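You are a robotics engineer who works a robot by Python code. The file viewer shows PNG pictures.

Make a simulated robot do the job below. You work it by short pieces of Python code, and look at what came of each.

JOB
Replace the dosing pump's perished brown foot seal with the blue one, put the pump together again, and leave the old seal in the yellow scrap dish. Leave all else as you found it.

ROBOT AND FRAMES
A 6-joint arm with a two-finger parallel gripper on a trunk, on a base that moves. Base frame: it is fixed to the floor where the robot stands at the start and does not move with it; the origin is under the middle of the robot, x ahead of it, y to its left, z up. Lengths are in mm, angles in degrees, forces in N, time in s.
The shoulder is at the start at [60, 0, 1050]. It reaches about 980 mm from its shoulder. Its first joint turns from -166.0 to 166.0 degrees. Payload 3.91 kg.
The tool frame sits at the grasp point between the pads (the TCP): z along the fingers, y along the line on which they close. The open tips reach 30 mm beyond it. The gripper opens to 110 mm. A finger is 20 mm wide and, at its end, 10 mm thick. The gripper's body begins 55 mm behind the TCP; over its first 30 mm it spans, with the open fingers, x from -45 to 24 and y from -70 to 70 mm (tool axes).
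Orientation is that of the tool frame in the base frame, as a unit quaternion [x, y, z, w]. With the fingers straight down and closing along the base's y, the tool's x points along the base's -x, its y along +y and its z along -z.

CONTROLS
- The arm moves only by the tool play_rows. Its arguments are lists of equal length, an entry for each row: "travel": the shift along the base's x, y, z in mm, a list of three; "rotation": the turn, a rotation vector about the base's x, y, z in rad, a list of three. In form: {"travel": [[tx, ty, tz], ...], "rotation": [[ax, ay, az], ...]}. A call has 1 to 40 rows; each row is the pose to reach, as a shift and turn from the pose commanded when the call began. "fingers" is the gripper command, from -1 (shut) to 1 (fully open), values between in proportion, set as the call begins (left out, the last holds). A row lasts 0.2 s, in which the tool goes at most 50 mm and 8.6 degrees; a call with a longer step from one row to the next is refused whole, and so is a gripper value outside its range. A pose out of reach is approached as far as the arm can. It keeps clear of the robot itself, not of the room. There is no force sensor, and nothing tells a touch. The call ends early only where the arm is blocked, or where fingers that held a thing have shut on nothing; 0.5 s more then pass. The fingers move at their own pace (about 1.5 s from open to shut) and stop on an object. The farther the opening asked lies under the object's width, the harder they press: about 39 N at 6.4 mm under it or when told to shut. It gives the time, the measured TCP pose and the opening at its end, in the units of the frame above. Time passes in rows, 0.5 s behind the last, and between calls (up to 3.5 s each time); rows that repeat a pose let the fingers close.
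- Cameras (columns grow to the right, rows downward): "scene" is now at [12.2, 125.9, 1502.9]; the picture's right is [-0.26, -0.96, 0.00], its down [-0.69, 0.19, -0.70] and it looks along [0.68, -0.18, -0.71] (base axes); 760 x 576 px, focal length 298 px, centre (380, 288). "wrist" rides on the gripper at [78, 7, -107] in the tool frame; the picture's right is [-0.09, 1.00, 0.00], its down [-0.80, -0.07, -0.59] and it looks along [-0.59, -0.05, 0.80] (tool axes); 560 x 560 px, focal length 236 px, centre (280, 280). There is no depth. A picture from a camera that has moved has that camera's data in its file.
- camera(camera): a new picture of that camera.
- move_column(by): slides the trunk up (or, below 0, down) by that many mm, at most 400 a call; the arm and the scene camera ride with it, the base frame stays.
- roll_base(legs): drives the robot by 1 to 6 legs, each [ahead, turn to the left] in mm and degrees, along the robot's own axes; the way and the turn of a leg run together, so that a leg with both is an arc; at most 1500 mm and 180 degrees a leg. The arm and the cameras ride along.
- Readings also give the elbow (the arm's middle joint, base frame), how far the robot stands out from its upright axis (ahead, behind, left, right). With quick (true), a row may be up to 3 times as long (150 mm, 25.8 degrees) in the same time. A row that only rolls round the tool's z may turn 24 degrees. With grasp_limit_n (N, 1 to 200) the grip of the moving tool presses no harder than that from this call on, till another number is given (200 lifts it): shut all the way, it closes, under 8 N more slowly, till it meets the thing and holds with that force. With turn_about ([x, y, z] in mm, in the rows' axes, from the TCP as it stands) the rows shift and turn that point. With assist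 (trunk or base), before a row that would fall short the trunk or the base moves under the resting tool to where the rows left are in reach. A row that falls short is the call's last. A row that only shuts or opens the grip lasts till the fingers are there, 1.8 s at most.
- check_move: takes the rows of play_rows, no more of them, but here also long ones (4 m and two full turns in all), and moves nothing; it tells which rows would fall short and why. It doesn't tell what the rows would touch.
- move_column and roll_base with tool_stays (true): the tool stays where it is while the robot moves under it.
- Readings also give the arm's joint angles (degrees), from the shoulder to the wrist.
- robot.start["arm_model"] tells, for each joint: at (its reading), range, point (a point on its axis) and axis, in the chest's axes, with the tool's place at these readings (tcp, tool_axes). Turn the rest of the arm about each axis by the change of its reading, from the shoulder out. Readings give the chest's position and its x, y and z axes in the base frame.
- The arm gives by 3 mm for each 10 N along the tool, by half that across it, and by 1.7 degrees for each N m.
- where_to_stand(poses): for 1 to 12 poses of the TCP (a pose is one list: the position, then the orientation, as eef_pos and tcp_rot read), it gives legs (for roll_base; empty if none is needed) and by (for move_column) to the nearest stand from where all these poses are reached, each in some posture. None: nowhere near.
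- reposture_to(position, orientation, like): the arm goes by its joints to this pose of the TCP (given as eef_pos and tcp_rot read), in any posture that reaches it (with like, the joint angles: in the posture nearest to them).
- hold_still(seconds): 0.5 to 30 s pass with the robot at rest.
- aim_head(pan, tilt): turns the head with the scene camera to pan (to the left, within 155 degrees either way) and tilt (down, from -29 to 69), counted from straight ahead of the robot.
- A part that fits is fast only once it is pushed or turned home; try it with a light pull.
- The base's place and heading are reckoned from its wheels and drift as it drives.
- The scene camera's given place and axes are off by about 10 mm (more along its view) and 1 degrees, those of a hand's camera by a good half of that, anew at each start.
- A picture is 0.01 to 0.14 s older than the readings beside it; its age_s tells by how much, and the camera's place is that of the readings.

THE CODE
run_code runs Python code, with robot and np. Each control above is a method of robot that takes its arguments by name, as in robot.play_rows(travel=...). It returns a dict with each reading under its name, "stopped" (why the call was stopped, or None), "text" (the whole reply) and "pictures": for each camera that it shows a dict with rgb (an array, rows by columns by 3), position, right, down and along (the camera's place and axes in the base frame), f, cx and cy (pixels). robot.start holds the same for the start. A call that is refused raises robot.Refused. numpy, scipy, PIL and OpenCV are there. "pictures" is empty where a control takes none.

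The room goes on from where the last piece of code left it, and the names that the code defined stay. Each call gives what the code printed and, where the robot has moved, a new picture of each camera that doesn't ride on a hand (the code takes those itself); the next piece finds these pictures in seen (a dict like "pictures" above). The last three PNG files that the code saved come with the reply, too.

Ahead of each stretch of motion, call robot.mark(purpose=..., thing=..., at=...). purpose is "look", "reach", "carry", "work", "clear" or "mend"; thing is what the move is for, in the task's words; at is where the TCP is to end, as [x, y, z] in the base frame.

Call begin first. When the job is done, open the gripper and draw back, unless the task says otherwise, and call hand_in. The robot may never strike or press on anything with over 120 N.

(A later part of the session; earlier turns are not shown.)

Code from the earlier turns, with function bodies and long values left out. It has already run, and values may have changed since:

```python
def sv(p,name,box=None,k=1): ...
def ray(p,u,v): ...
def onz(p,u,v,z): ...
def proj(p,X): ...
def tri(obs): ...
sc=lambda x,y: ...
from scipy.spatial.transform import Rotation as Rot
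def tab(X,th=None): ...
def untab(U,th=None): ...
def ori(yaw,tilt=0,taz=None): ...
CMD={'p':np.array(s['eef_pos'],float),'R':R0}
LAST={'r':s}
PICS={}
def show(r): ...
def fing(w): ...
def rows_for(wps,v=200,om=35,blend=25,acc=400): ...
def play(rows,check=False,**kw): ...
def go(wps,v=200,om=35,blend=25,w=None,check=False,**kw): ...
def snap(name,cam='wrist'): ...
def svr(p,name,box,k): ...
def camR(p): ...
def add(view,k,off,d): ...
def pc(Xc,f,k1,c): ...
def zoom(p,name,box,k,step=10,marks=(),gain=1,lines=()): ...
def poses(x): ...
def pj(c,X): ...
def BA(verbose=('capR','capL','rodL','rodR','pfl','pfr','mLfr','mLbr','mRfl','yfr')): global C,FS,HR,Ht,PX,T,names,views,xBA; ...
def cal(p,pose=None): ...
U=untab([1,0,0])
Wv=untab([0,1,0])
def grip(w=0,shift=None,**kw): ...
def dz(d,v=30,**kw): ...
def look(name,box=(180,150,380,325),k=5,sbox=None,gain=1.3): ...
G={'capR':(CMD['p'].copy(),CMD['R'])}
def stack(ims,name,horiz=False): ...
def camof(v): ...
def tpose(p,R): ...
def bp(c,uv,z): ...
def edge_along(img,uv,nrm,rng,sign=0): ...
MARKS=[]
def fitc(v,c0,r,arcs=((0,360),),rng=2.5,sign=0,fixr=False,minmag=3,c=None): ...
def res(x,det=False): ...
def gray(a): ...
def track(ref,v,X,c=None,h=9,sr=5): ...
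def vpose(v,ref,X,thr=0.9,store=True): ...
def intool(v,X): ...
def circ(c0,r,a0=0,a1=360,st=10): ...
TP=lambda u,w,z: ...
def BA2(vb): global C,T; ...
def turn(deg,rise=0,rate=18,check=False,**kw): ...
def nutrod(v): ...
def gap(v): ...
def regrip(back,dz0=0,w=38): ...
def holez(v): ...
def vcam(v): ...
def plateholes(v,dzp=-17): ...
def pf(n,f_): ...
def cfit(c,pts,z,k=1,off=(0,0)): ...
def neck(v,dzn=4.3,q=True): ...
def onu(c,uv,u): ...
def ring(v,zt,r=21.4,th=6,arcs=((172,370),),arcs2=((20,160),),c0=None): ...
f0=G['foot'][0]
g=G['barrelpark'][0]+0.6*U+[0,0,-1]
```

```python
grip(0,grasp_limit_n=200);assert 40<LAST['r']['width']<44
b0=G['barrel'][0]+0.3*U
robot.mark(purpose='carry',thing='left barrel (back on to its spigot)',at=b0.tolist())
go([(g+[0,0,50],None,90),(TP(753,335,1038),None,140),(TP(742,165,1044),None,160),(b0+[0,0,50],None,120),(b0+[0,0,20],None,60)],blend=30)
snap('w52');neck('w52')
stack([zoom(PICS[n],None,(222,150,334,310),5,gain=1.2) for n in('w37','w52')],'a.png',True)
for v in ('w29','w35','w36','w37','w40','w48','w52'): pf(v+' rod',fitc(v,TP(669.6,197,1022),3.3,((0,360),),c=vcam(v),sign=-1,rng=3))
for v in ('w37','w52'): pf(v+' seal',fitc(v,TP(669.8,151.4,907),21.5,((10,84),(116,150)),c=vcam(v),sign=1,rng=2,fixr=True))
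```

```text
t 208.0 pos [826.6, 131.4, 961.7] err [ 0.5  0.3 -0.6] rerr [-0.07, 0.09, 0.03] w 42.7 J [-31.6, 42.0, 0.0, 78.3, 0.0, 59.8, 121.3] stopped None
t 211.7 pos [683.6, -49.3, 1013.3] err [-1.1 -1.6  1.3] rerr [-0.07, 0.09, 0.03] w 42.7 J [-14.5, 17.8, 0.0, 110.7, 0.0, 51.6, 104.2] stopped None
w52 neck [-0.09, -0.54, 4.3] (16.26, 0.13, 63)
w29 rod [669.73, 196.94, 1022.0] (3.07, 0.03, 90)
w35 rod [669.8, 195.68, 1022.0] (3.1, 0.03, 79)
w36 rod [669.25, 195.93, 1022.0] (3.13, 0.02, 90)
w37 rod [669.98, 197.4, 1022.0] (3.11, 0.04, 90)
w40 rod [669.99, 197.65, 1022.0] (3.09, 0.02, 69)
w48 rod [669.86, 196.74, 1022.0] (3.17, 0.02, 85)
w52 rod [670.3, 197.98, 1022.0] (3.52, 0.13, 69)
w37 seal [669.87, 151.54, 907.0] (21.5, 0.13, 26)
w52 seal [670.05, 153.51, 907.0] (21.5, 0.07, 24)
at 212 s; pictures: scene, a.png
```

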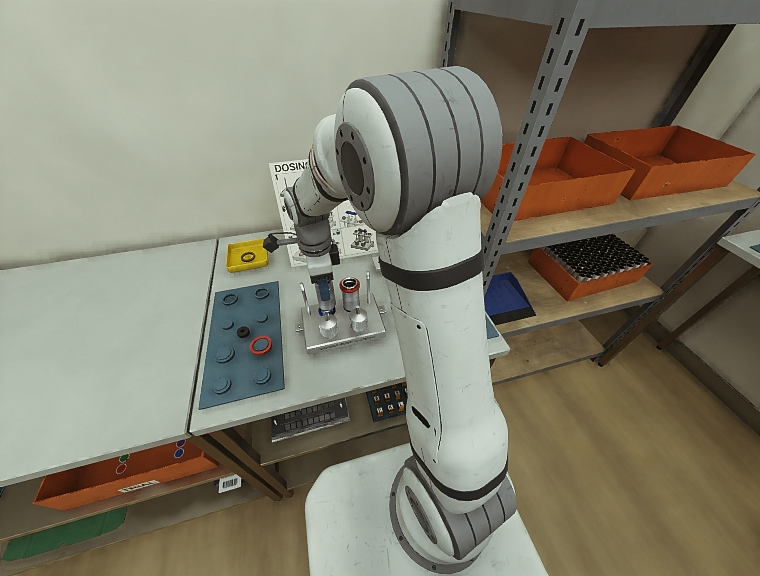

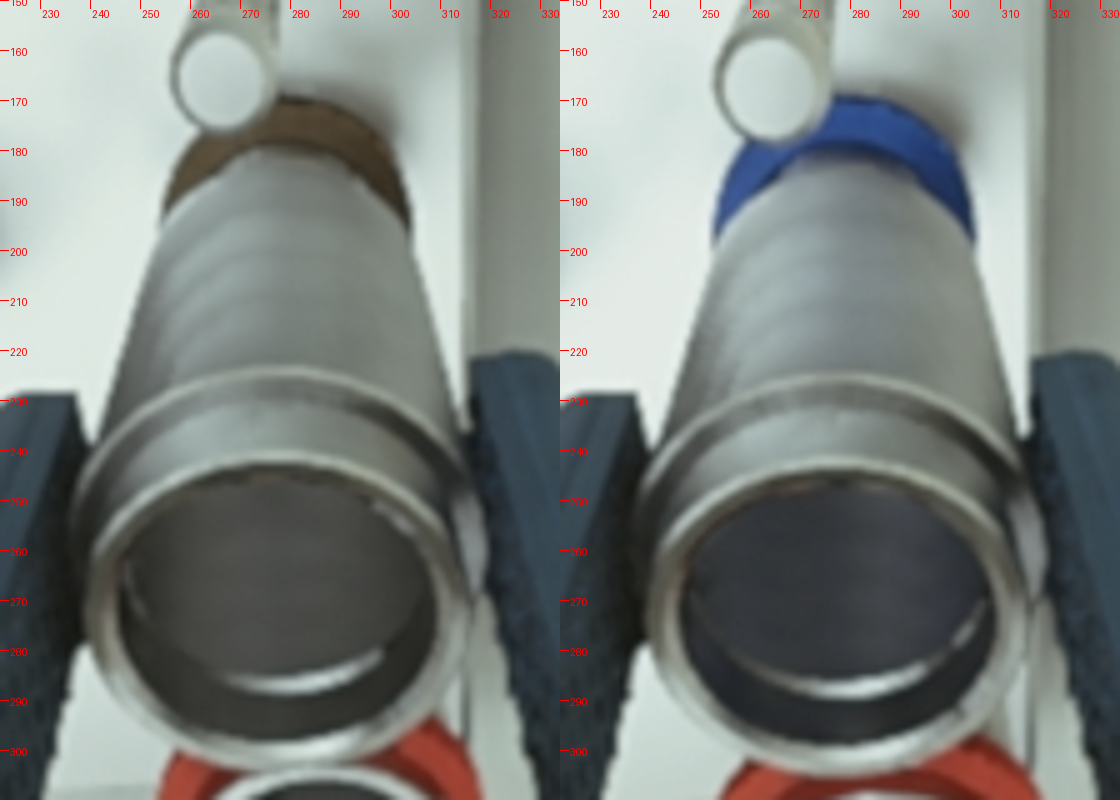

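```python
go([(CMD['p']+1.8*Wv+0.2*U+[0,0,-7],None)],v=20)
snap('w53');neck('w53')
v='w53';pf(v+' rod',fitc(v,TP(669.8,197.5,1022),3.1,((0,360),),c=vcam(v),sign=-1,rng=2));pf(v+' seal',fitc(v,TP(669.8,152.4,907),21.5,((10,84),(116,150)),c=vcam(v),sign=1,rng=2,fixr=True));print(tab(CMD['p']))
zoom(PICS['w53'],'a.png',(240,155,320,215),10,gain=1.2,marks=[(pj(vcam(v),circ(CMD['p']+[0,0,-78],21.3,0,190,10)),'red')])
```

```text
t 212.7 pos [684.0, -46.3, 1005.8] err [-1.4 -0.3  0.8] rerr [-0.07, 0.09, 0.03] w 42.7 J [-14.8, 18.4, 0.0, 111.0, 0.0, 50.7, 104.5] stopped None
w53 neck [0.05, -0.47, 4.3] (16.24, 0.15, 67)
w53 rod [669.88, 198.14, 1022.0] (3.06, 0.03, 86)
w53 seal [670.01, 152.77, 907.0] (21.5, 0.11, 20)
[ 669.7  152.9 1005. ]
at 213 s; pictures: scene, a.png
```

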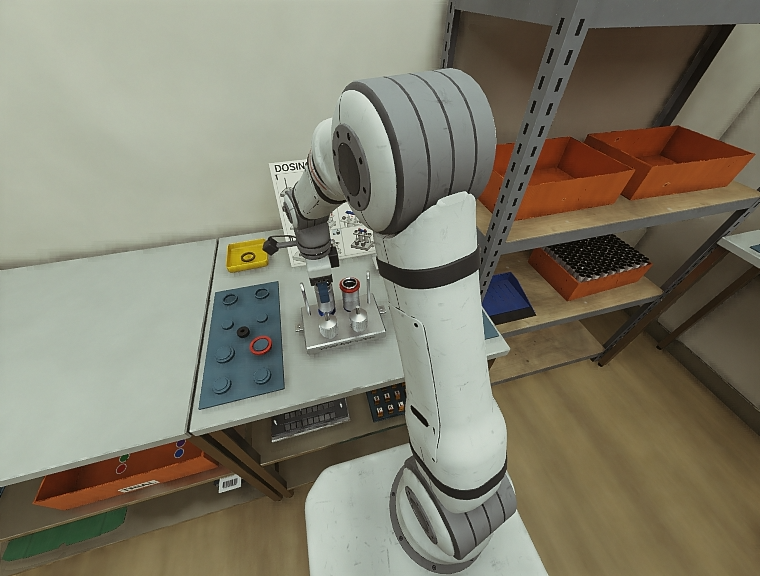

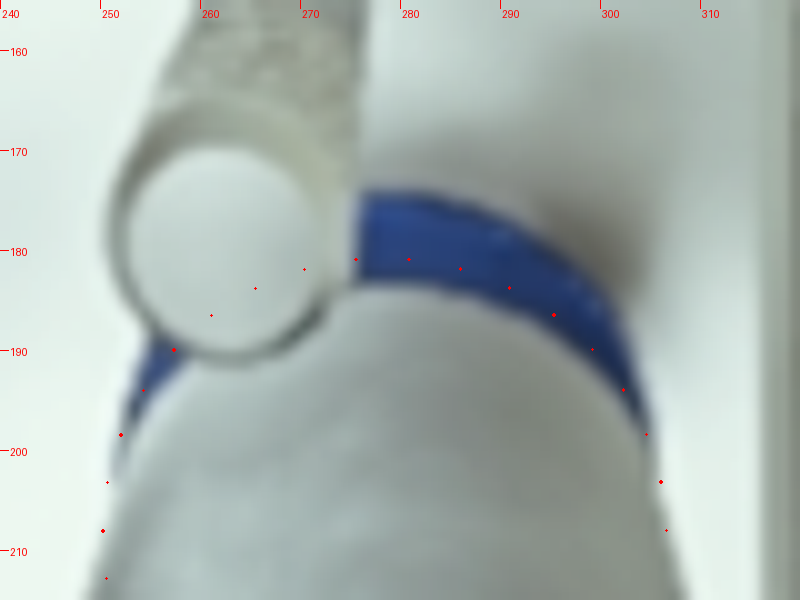

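```python
p1=CMD['p']+0.9*Wv
go([(p1+[0,0,-1.5],None,10),([p1[0],p1[1],989],None,16)])
snap('w54');neck('w54')
v='w54';pf(v+' rod',fitc(v,TP(669.8,198,1022),3.1,((0,360),),c=vcam(v),sign=-1,rng=2))
stack([zoom(PICS[n],None,(222,160,334,320),5,gain=1.2) for n in('w36','w54')],'a.png',True)
```

```text
t 214.3 pos [686.0, -44.8, 992.3] err [0.4 0.3 3.3] rerr [-0.07, 0.09, 0.03] w 42.7 J [-14.9, 19.8, 0.0, 111.7, 0.0, 48.7, 104.6] stopped None
w54 neck [0.23, -0.43, 4.3] (16.25, 0.17, 69)
w54 rod [669.63, 197.9, 1022.0] (2.96, 0.03, 90)
at 214 s; pictures: scene, a.png
```

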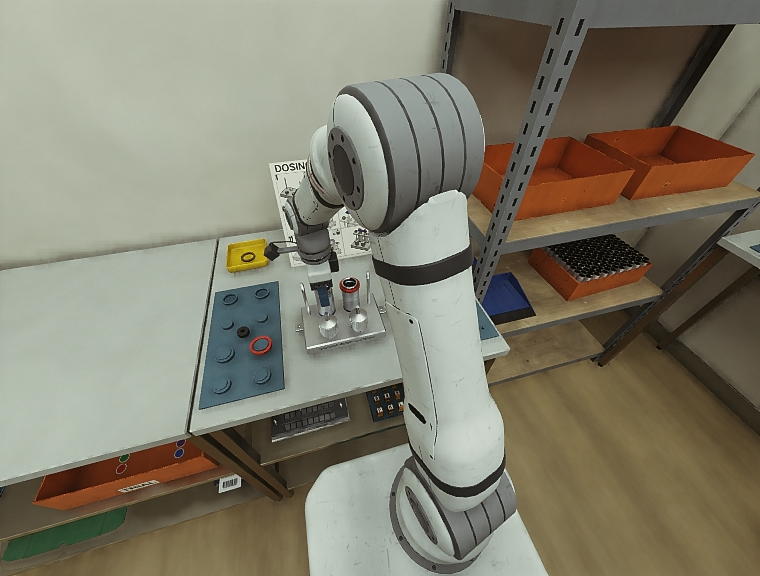

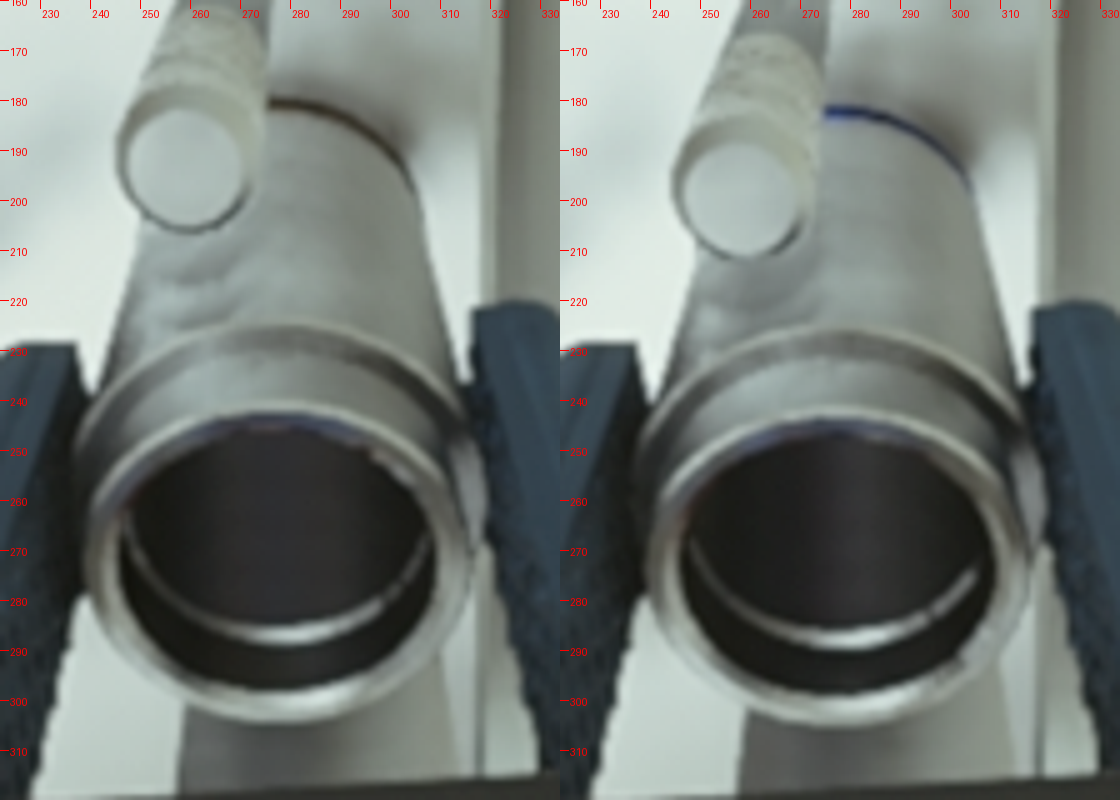

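```python
robot.mark(purpose='work',thing='left barrel (press home)',at=(CMD['p']+[0,0,3]).tolist())
p1=CMD['p']-0.3*Wv
play([(p1+[0,0,-2],CMD['R']),(p1+[0,0,-3.5],CMD['R']),(p1+[0,0,-3.5],CMD['R']),(p1+[0,0,-0.5],CMD['R']),(p1+[0,0,2.2],CMD['R'])])
robot.mark(purpose='clear',thing='left barrel',at=(p1+[0,0,80]).tolist())
grip(62);snap('w55');neck('w55')
v='w55';pf(v+' rod',fitc(v,TP(669.8,198,1022),3.1,((0,360),),c=vcam(v),sign=-1,rng=2))
stack([zoom(PICS[n],None,(222,160,334,320),4,gain=1.2) for n in('w35','w55')],'a.png',True)
g=G['headpark'][0]-1.3*U+[0,0,0.7]
robot.mark(purpose='reach',thing='left red head seal',at=g.tolist())
go([(CMD['p']+[0,0,80],None,110),(TP(625,290,1064),None,160),(g+[0,0,85],None,140),(g+[0,0,20],None,100),(g,None,50)],blend=30)
snap('w56');ring('w56',g[2]-21.5,24.7,5.5);ring('w30',PICS['w30']['cmd'][0][2]-21.5,24.7,5.5);ring('w32',PICS['w32']['cmd'][0][2]-21.5,24.7,5.5)
stack([zoom(PICS[n],None,(212,170,344,300),4,gain=1.3) for n in('w30','w56')],'b.png',True)
```

```text
t 215.5 pos [686.0, -44.8, 992.3] err [0.4 0.6 1.1] rerr [-0.07, 0.09, 0.03] w 42.7 J [-14.9, 19.7, 0.0, 111.7, 0.0, 48.7, 104.6] stopped None
t 217.0 pos [686.5, -44.8, 991.9] err [0.9 0.6 0.7] rerr [-0.14, 0.18, 0.03] w 61.4 J [-14.9, 19.8, 0.0, 111.6, 0.0, 48.8, 104.6] stopped None
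w55 neck [-0.23, -0.86, 4.3] (16.3, 0.13, 74)
w55 rod [669.99, 198.47, 1022.0] (3.45, 0.1, 40)
t 220.9 pos [681.5, 129.3, 921.5] err [-0.3  0.3  0.5] rerr [-0.07, 0.09, 0.03] w 61.4 J [-35.6, 28.7, 0.0, 110.7, 0.0, 40.7, 125.3] stopped None
w56 top [615.45, 318.88, 899.5] (25.17, 0.09, 50) rel [-0.55, -0.62, -21.5] bottom rel [-1.16, -3.63, -27.0] (26.63, 0.1, 33)
w30 top [670.08, 151.9, 991.0] (24.75, 0.05, 45) rel [0.88, 0.8, -21.5] bottom rel [0.88, 0.6, -27.0] (24.73, 0.05, 34)
w32 top [669.49, 151.81, 1013.0] (24.66, 0.09, 49) rel [0.29, 0.71, -21.5] bottom rel [0.34, 0.75, -27.0] (24.64, 0.08, 31)
at 221 s; pictures: scene, a.png, b.png
```

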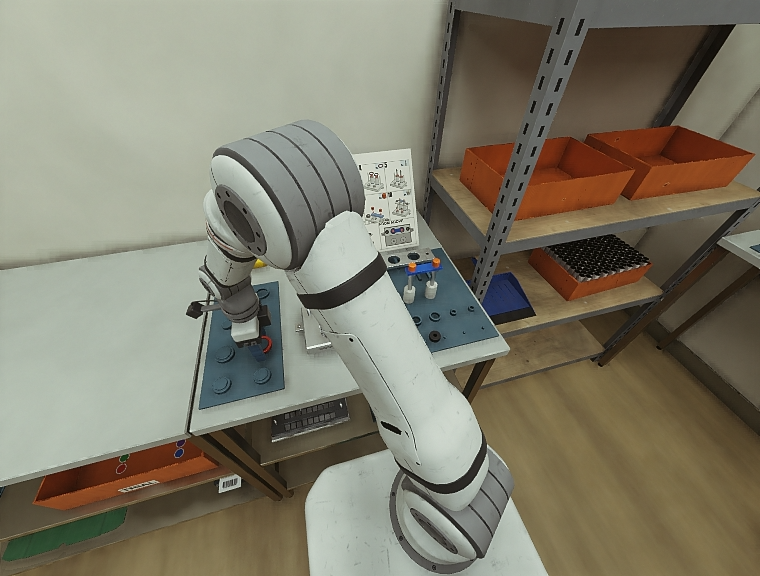

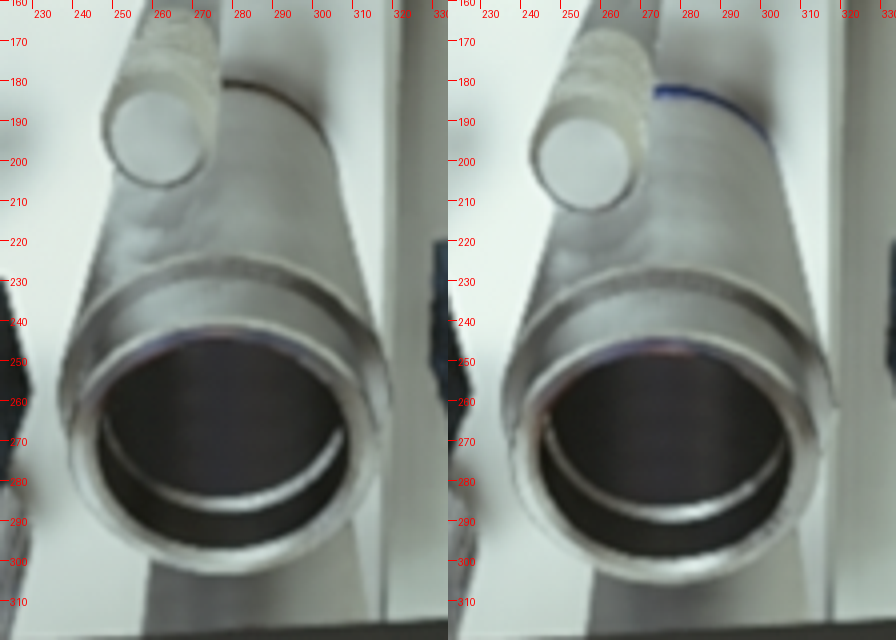

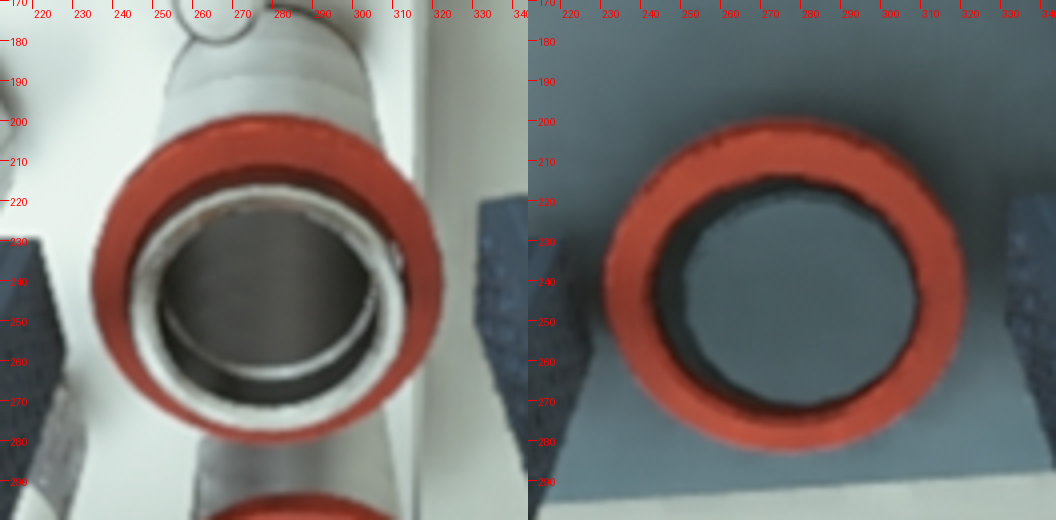

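```python
grip(0,grasp_limit_n=25);assert 46<LAST['r']['width']<51
h0=TP(669.6,152.0,1012.5)
robot.mark(purpose='carry',thing='left red head seal (back on to the barrel)',at=h0.tolist())
go([(g+[0,0,14],None,35),(g+[0,0,85],None,130),(TP(625,290,1066),None,160),(h0+[0,0,60],None,160),(h0+[0,0,17],None,70)],blend=30)
snap('w57');MARKS.clear();t=CMD['p']
for z in (21.5,20): ring('w57',t[2]-z,24.7,5.5)
def neck2(v,mk=False):
    t=PICS[v]['cmd'][0];f_=fitc(v,[t[0],t[1],996.3],15.5,((175,365),),c=vcam(v),sign=1,rng=3);print(v,'neck rel',tab(f_[0]-t).round(2).tolist(),f_[1:])
    f_=fitc(v,TP(669.8,197.5,1022),3.1,((0,360),),c=vcam(v),sign=-1,rng=2);print(v,'rod rel',tab(f_[0]-t).round(2).tolist(),f_[1:])
neck2('w57');mk=list(MARKS);neck2('w32');neck2('w31')
stack([zoom(PICS[n],None,(222,150,334,300),5,gain=1.3,marks=mk[-8:] if n=='w57' else ()) for n in('w32','w57')],'a.png',True)
```

```text
t 221.9 pos [681.6, 129.8, 921.6] err [-0.2  0.8  0.6] rerr [-0.07, 0.09, 0.03] w 49.1 J [-35.5, 28.7, 0.0, 110.6, 0.0, 40.8, 125.2] stopped None
t 225.4 pos [684.6, -45.9, 1030.9] err [-0.4  0.9  1.4] rerr [-0.07, 0.09, 0.03] w 49.1 J [-14.8, 16.6, 0.0, 109.4, 0.0, 54.1, 104.5] stopped None
w57 top [669.93, 151.7, 1008.0] (24.82, 0.16, 50) rel [0.33, -0.3, -21.5] bottom rel [0.34, 0.09, -27.0] (24.74, 0.1, 27)
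w57 top [670.03, 152.52, 1009.5] (24.51, 0.16, 50) rel [0.43, 0.52, -20.0] bottom rel [0.44, 0.88, -25.5] (24.43, 0.09, 27)
w57 neck rel [1.1, 0.27, -33.2] (15.46, 0.06, 46)
w57 rod rel [0.46, 44.93, -7.5] (3.06, 0.03, 90)
w32 neck rel [-0.11, 2.05, -38.2] (16.33, 0.11, 45)
w32 rod rel [0.04, 46.23, -12.5] (3.09, 0.03, 90)
w31 neck rel [0.31, 3.02, -16.2] (16.72, 0.16, 42)
w31 rod rel [0.77, 46.41, 9.5] (3.06, 0.03, 90)
at 225 s; pictures: scene, a.png
```

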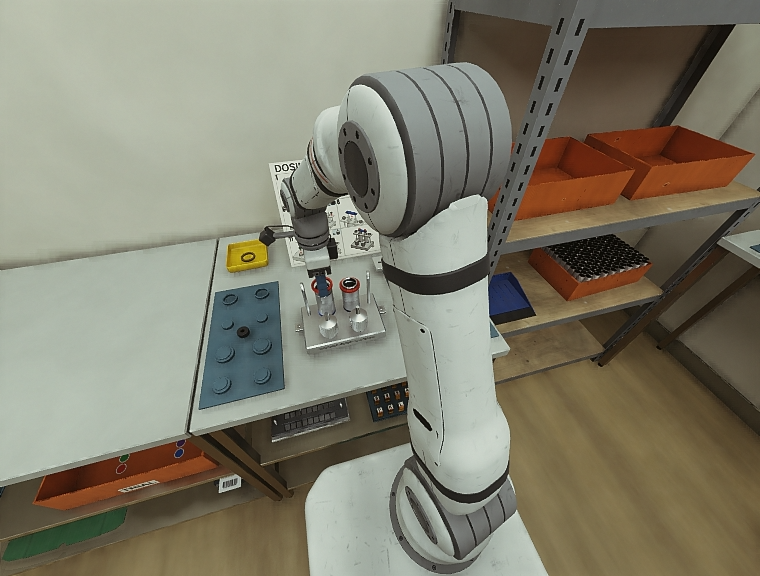

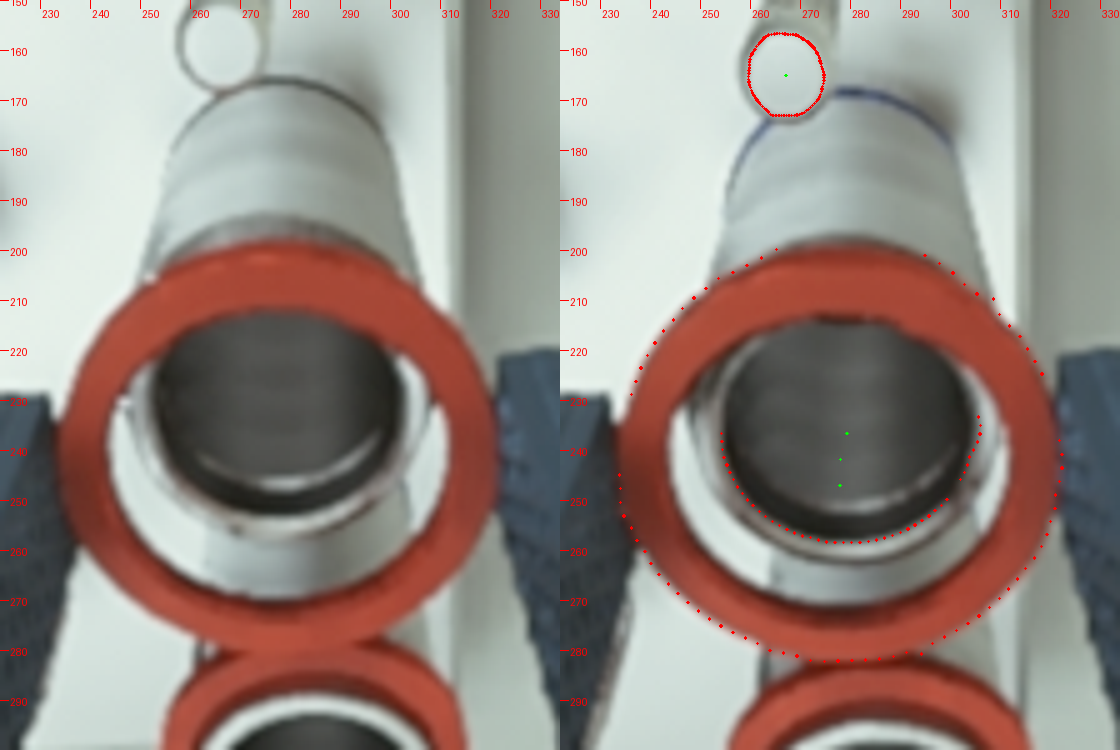

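```python
p1=CMD['p']+0.55*U-0.5*Wv
go([(p1+[0,0,-3],None,15),([p1[0],p1[1],1009.5],None,18)])
snap('w58');t=CMD['p'];ring('w58',t[2]-20.8,24.7,5.5);neck2('w58')
stack([zoom(PICS[n],None,(222,150,334,310),5,gain=1.3) for n in('w31','w58')],'a.png',True)
```

```text
t 227.2 pos [685.6, -48.4, 1012.4] err [ 0.2 -0.9  2.9] rerr [0.02, 0.16, 0.03] w 49.1 J [-14.6, 18.1, 0.0, 110.4, 0.0, 51.7, 104.3] stopped None
w58 top [670.52, 151.67, 988.7] (24.64, 0.13, 50) rel [0.37, 0.17, -20.8] bottom rel [0.33, 0.2, -26.3] (24.7, 0.05, 33)
w58 neck rel [-0.04, 1.77, -13.2] (15.99, 0.03, 23)
w58 rod rel [-0.43, 46.52, 12.5] (2.99, 0.03, 90)
at 227 s; pictures: scene, a.png
```

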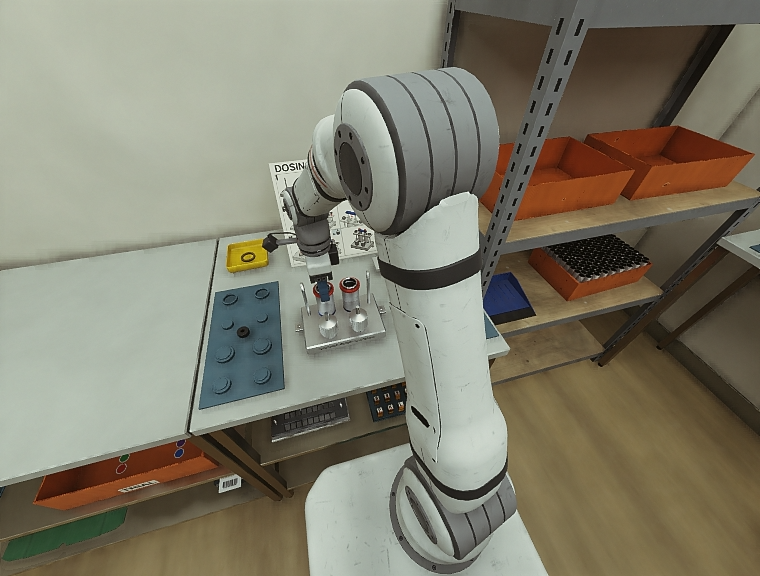

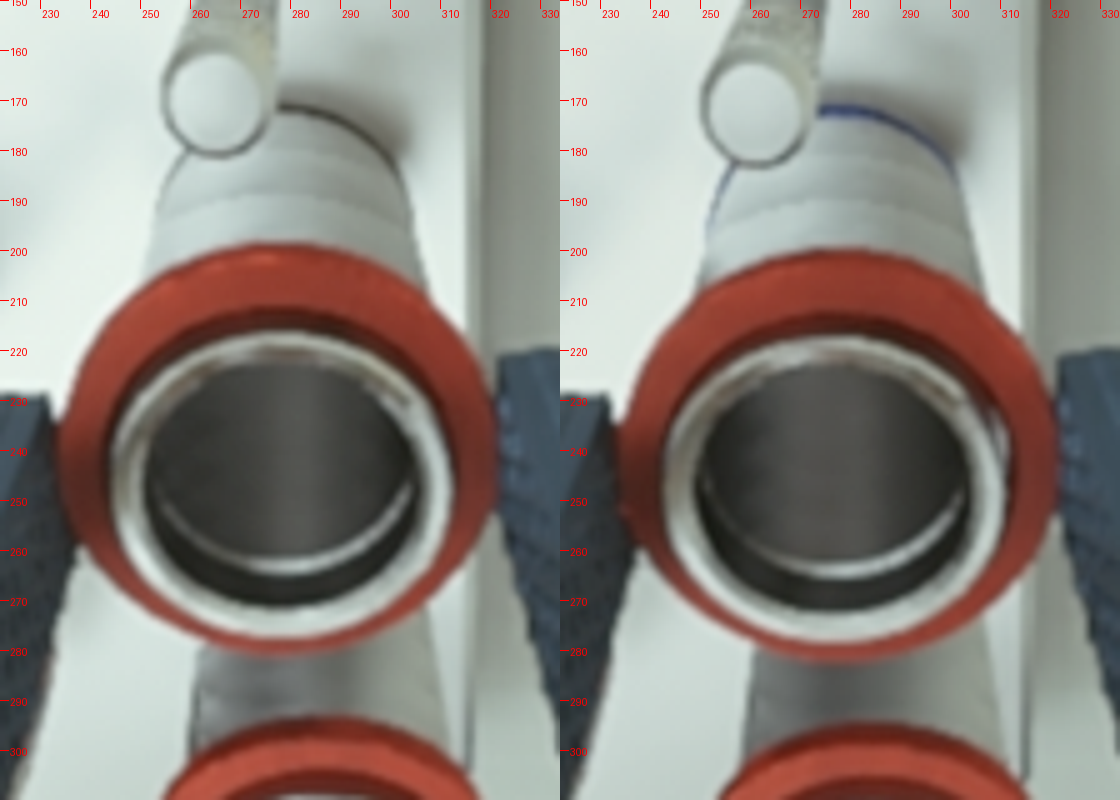

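```python
robot.mark(purpose='clear',thing='left red head seal',at=(CMD['p']+[0,0,60]).tolist())
play([(CMD['p']-0.5*U+[0,0,1.6],CMD['R'])]*2)
grip(70);snap('w59')
stack([zoom(PICS[n],None,(222,170,334,310),3,gain=1.3) for n in('w30','w59')],'b.png',True)
g,Rg=G['platepark'];g=g+[0,0,-0.3]
robot.mark(purpose='reach',thing='top plate',at=g.tolist())
go([(CMD['p']+[0,0,60],None,100),(TP(720,70,1095),ori(-45),170),(TP(805,-75,1078),ori(35),170),(g+[0,0,40],Rg,130),(g,None,60)],om=41,blend=30)
snap('w60');plateholes('w60');plateholes('w26')
zoom(PICS['w60'],'a.png',(130,0,430,325),2,step=20);zoom(snap('s60','scene'),'c.png',(285,255,395,355),7,gain=1.2)
```

```text
t 227.7 pos [685.6, -48.5, 1012.4] err [ 0.7 -1.2  1.3] rerr [0.02, 0.16, 0.03] w 49.1 J [-14.6, 18.1, 0.0, 110.4, 0.0, 51.7, 104.3] stopped None
t 228.5 pos [685.8, -48.5, 1012.1] err [ 0.9 -1.2  1. ] rerr [0.02, 0.16, 0.03] w 70.0 J [-14.6, 18.1, 0.0, 110.4, 0.0, 51.7, 104.3] stopped None
t 235.0 pos [757.0, -341.9, 922.0] err [ 1.  -1.3  2. ] rerr [0.28, 0.2, -0.1] w 70.0 J [13.0, 44.0, 0.0, 81.6, 0.0, 54.7, -102.9] stopped None
w60 [-1.64, -31.16, -17.0] (19.6, 0.07, 90)
w60 [-1.53, 33.95, -17.0] (19.4, 0.06, 70)
w26 [-0.53, -32.03, -17.0] (19.56, 0.06, 90)
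w26 [-0.27, 32.97, -17.0] (19.65, 0.11, 69)
at 235 s; pictures: scene, b.png, a.png, c.png
```

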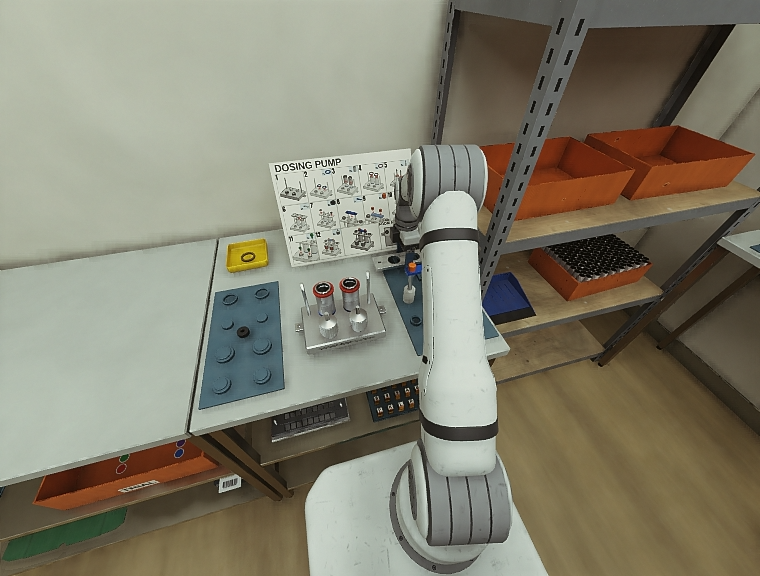

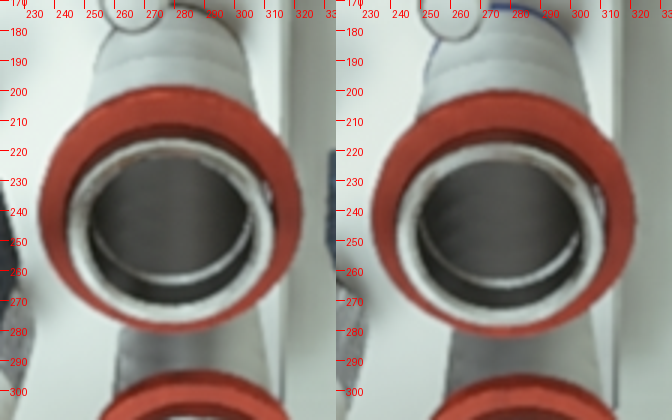

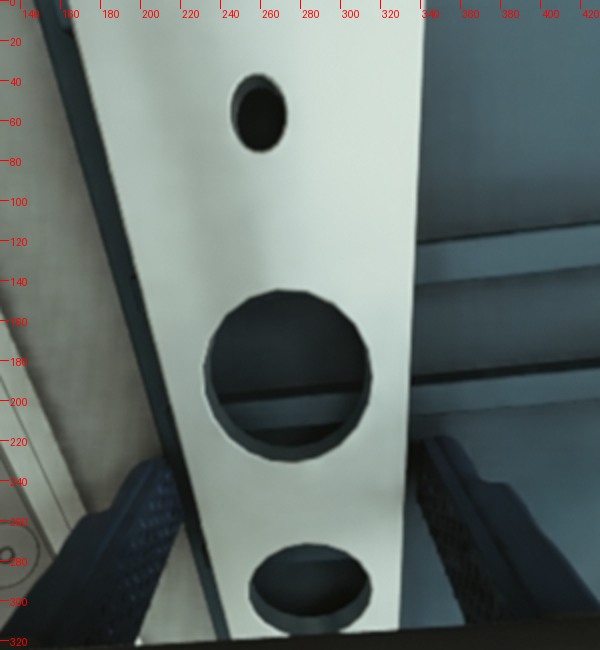

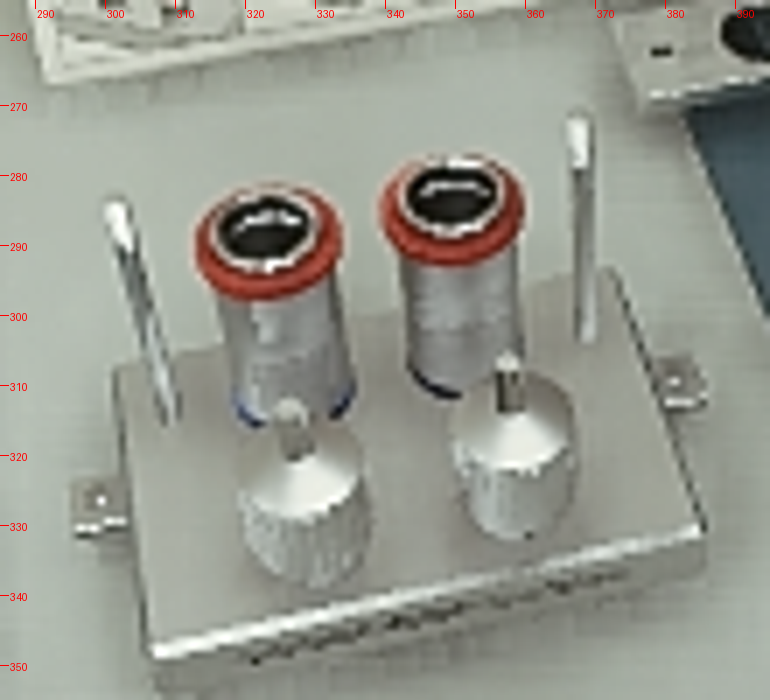

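```python
play([(CMD['p']-1.0*U+0.8*Wv,CMD['R'])]*4,fingers=-1,grasp_limit_n=200);assert 53<LAST['r']['width']<58
q0,Rq=G['plate']
robot.mark(purpose='carry',thing='top plate (back over the tie rods)',at=q0.tolist())
go([(CMD['p']+[0,0,15],None,40),(CMD['p']+[0,0,85],None,120),(TP(815,-55,1076),None,140),(q0+[0,0,66],Rq,160),(q0+[0,0,37],None,60)],blend=30)
snap('w61');plateholes('w61')
def platerod(v):
    t=PICS[v]['cmd'][0];c=vcam(v)
    h=fitc(v,t-78.3*Wv+[0,0,-15.5],4.85,((0,360),),c=c,sign=1,rng=3);r_=fitc(v,[h[0][0],h[0][1],1022],3.1,((0,360),),c=c,sign=-1,rng=3)
    print(v,'hole',tab(h[0]-t).round(2).tolist(),h[1:],'rod',tab(r_[0]-t).round(2).tolist(),r_[1:])
MARKS.clear();platerod('w26');m1=list(MARKS);MARKS.clear();platerod('w61')
stack([zoom(PICS[n],None,(232,28,282,82),9,marks=mk) for n,mk in(('w26',m1),('w61',MARKS))],'a.png',True)
stack([zoom(PICS[n],None,(200,0,430,325),3,step=20) for n in('w26','w61')],'b.png',True)
```

```text
t 236.1 pos [755.0, -340.0, 920.5] err [-0.3 -0.4  0.5] rerr [0.18, 0.14, -0.17] w 55.3 J [12.9, 43.8, 0.0, 82.1, 0.0, 54.3, -102.8] stopped None
t 240.5 pos [673.9, -78.3, 1054.2] err [-0.5 -0.5  0.2] rerr [0.09, 0.07, -0.17] w 55.3 J [-10.7, 13.9, 0.0, 109.1, 0.1, 57.0, -79.2] stopped None
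w61 [-0.41, -32.82, -17.0] (19.66, 0.07, 90)
w61 [-0.27, 32.4, -17.0] (19.69, 0.16, 70)
w26 hole [-0.82, -78.03, -15.5] (4.99, 0.04, 90) rod [-0.19, -78.26, -35.0] (2.98, 0.06, 90)
w61 hole [-0.6, -79.1, -15.5] (5.06, 0.04, 90) rod [0.19, -79.39, -32.0] (3.33, 0.11, 50)
at 241 s; pictures: scene, a.png, b.png
```

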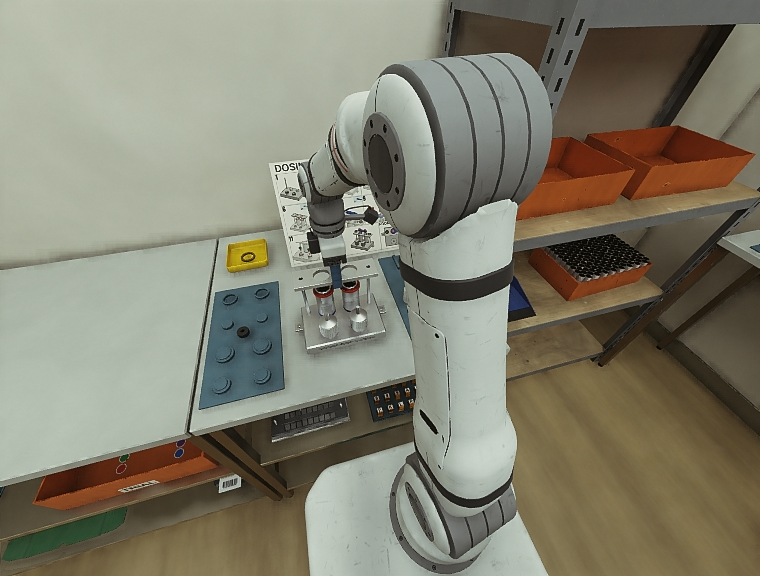

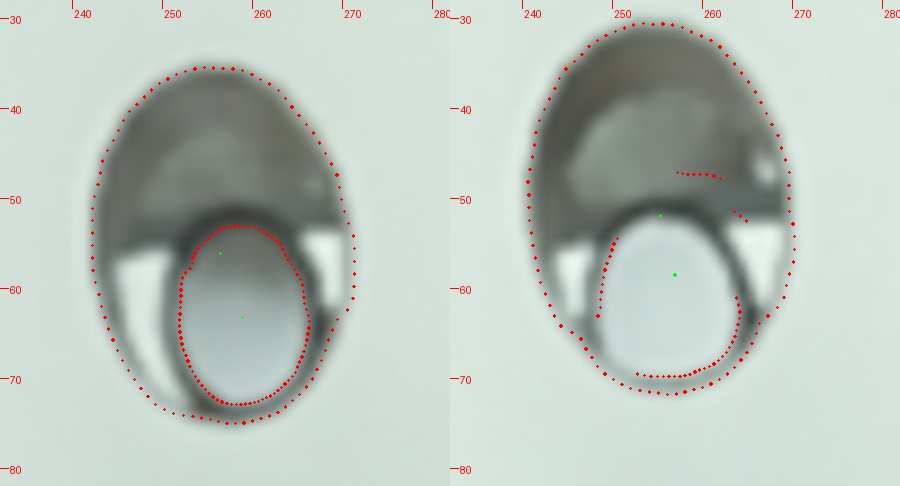

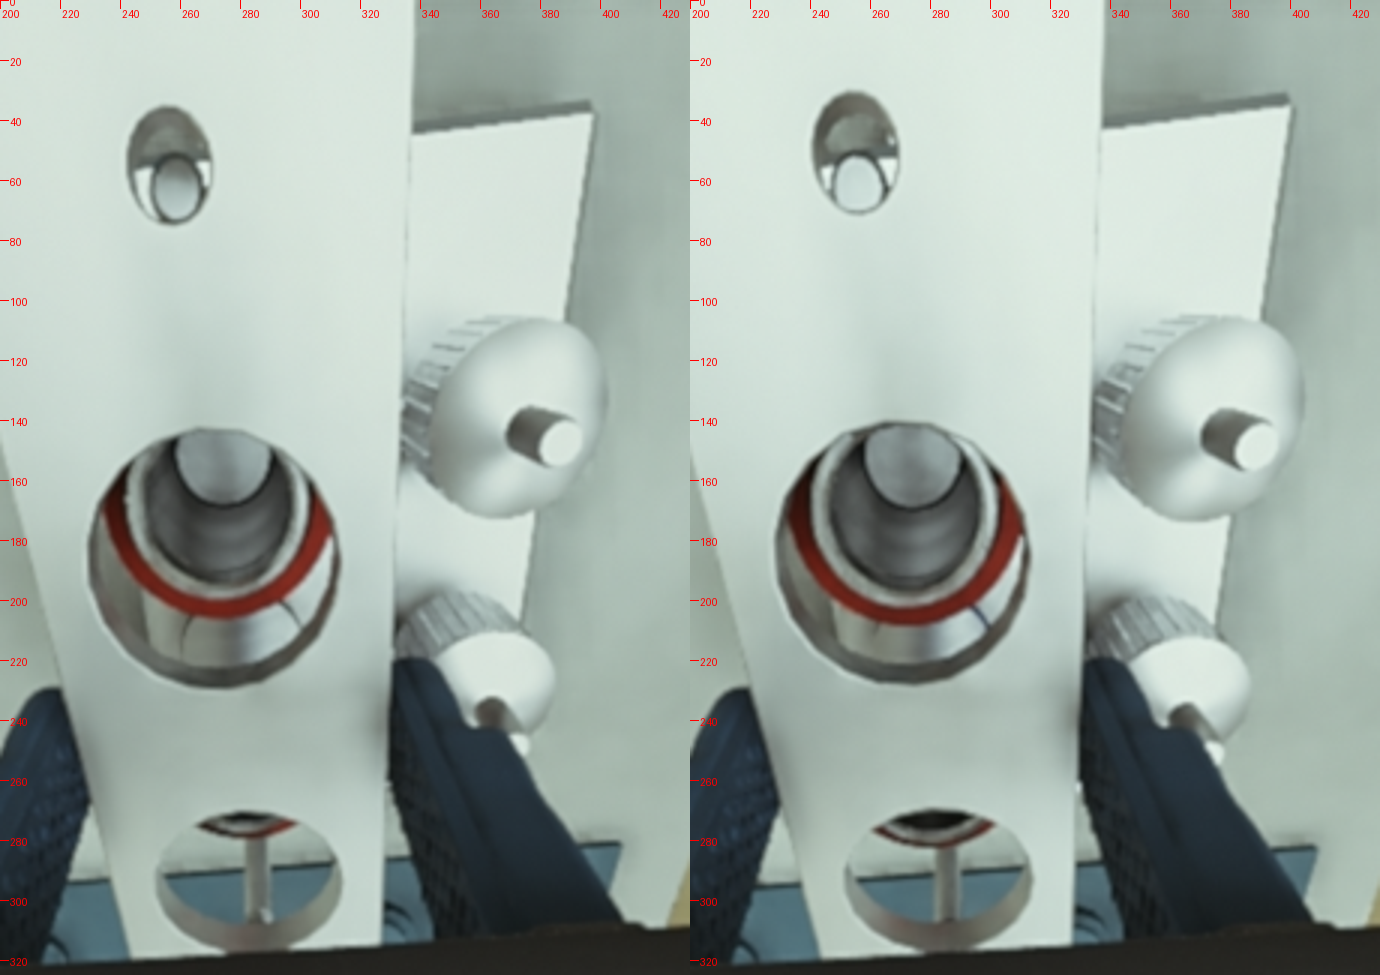

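```python
def onw(c,uv,w):
    a,b=tab(bp(c,uv,900)),tab(bp(c,uv,1000));return a+(b-a)*(w-a[1])/(b[1]-a[1])
dl={}
for v in ('w26','w61'):
    t=tab(PICS[v]['cmd'][0]);vv=np.array([294.,297,300])
    e1,_=edge_along(PICS[v]['rgb'],np.c_[[282.]*3,vv],np.array([[1.,0]]*3),2.5,1);e2,_=edge_along(PICS[v]['rgb'],np.c_[[290.]*3,vv],np.array([[1.,0]]*3),2.5,-1)
    mid=(e1+e2).mean(0)/2;dl[v]=onw(vcam(v),mid,t[1]+78)-t;print(v,e1[:,0],e2[:,0],dl[v].round(2).tolist())
t=CMD['p'];rr=tab(bp(vcam('w61'),(256.3,60.7),1022)-t);print(rr.round(2).tolist())
dR=rr[0]+0.6;dL=dl['w61'][0]+0.12
du=(dR+dL)/2;dyaw=-np.degrees((dL-dR)/156.6);dw=rr[1]+79.1;print(dR,dL,du,dyaw,dw)
assert abs(du)<1.5 and abs(dyaw)<0.8
p1=CMD['p']+0.75*du*U+dw*Wv;R1=Rot.from_euler('z',dyaw*0.8,degrees=True)*CMD['R']
go([(p1+[0,0,-3],R1,12),(p1+[0,0,-15],None,14)])
snap('w62');plateholes('w62');MARKS.clear();platerod('w62')
zoom(PICS['w62'],'a.png',(200,0,430,325),3,step=20);zoom(snap('s62','scene'),'b.png',(285,255,395,325),8,gain=1.2)
```

```text
w26 [281.2 281.5 281.6] [290.6 290.5 290.4] [0.68, 78.0, -67.84]
w61 [281.5 281.4 281.3] [290.6 290.7 290.6] [0.67, 78.0, -67.84]
[0.57, -78.8, -32.0]
1.1724716104753967 0.7869649263074007 0.9797182683913987 0.14104665374782227 0.3021135180364496
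t 242.1 pos [674.0, -76.2, 1040.6] err [-1.2  1.5  1.6] rerr [0.0, 0.0, -0.28] w 55.3 J [-11.0, 14.9, 0.0, 110.1, 0.1, 55.0, -78.9] stopped None
w62 [-0.32, -32.88, -17.0] (19.65, 0.07, 90)
w62 [-0.28, 32.44, -17.0] (19.55, 0.12, 70)
w62 hole [-0.33, -79.19, -15.5] (4.9, 0.06, 83) rod [0.24, -79.82, -17.0] (3.19, 0.03, 90)
at 242 s; pictures: scene, a.png, b.png
```

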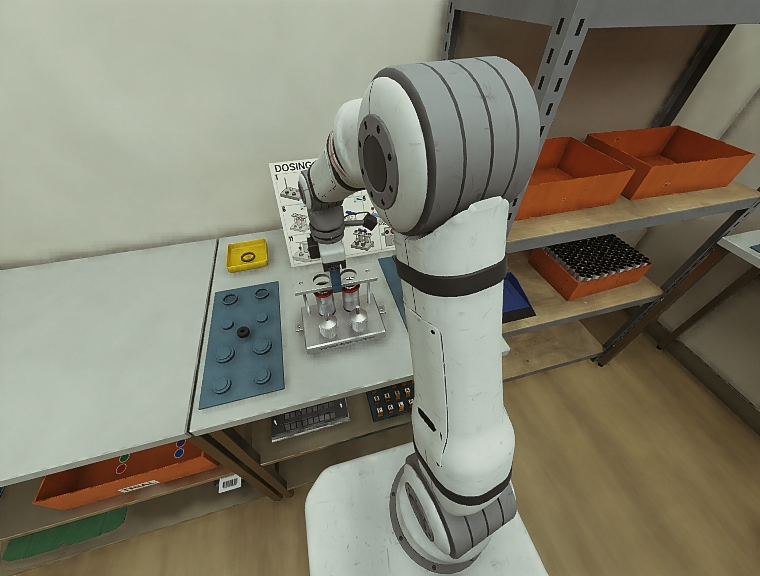

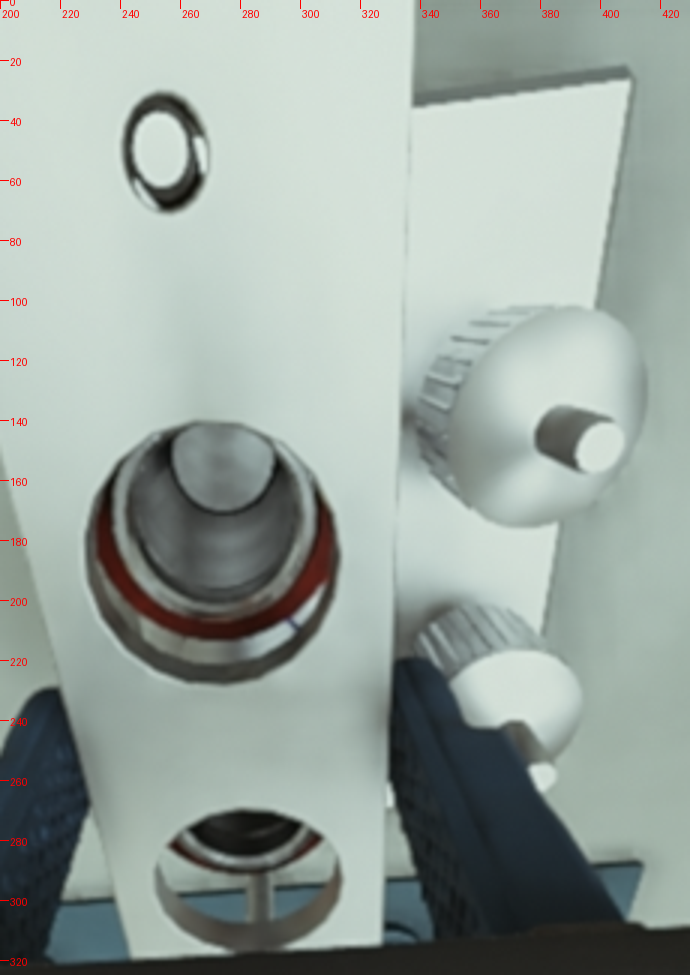

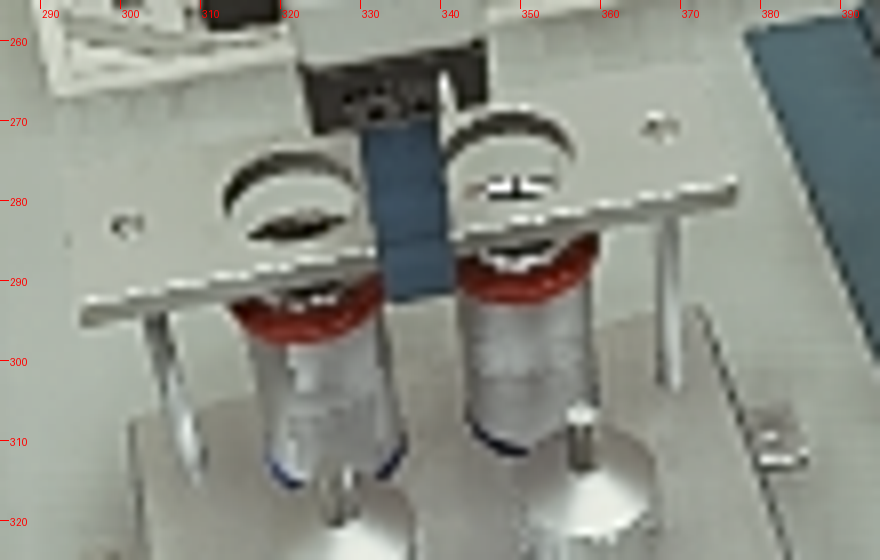

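```python
p1=CMD['p']+0.1*U-0.55*Wv
go([(p1+[0,0,-4],None,20),([p1[0],p1[1],1026],None,25),([p1[0],p1[1],1014.5],None,14)])
snap('w63');plateholes('w63');MARKS.clear();platerod('w63');platerod('w25');platerod('w24')
stack([zoom(PICS[n],None,(200,0,360,325),3,step=20) for n in('w24','w25','w63')],'a.png',True);zoom(snap('s63','scene'),'b.png',(285,255,395,325),8,gain=1.2)
```

```text
t 244.2 pos [674.0, -78.5, 1019.6] err [-1.1 -0.2  5.1] rerr [0.59, -0.42, 0.04] w 55.5 J [-10.5, 16.4, 0.0, 111.6, 0.8, 51.7, -80.2] stopped None
w63 [-0.43, -32.96, -17.0] (19.55, 0.07, 90)
w63 [-0.03, 33.16, -17.0] (19.85, 0.09, 66)
w63 hole [-0.59, -79.09, -15.5] (5.05, 0.07, 62) rod [-0.7, -77.86, 7.5] (2.99, 0.01, 90)
w25 hole [-0.78, -78.12, -15.5] (5.06, 0.1, 61) rod [-0.15, -78.68, 5.0] (3.11, 0.02, 90)
w24 hole [-0.66, -78.49, -15.5] (4.41, 0.08, 54) rod [-1.24, -79.3, 5.0] (3.1, 0.02, 90)
at 244 s; pictures: scene, a.png, b.png
```

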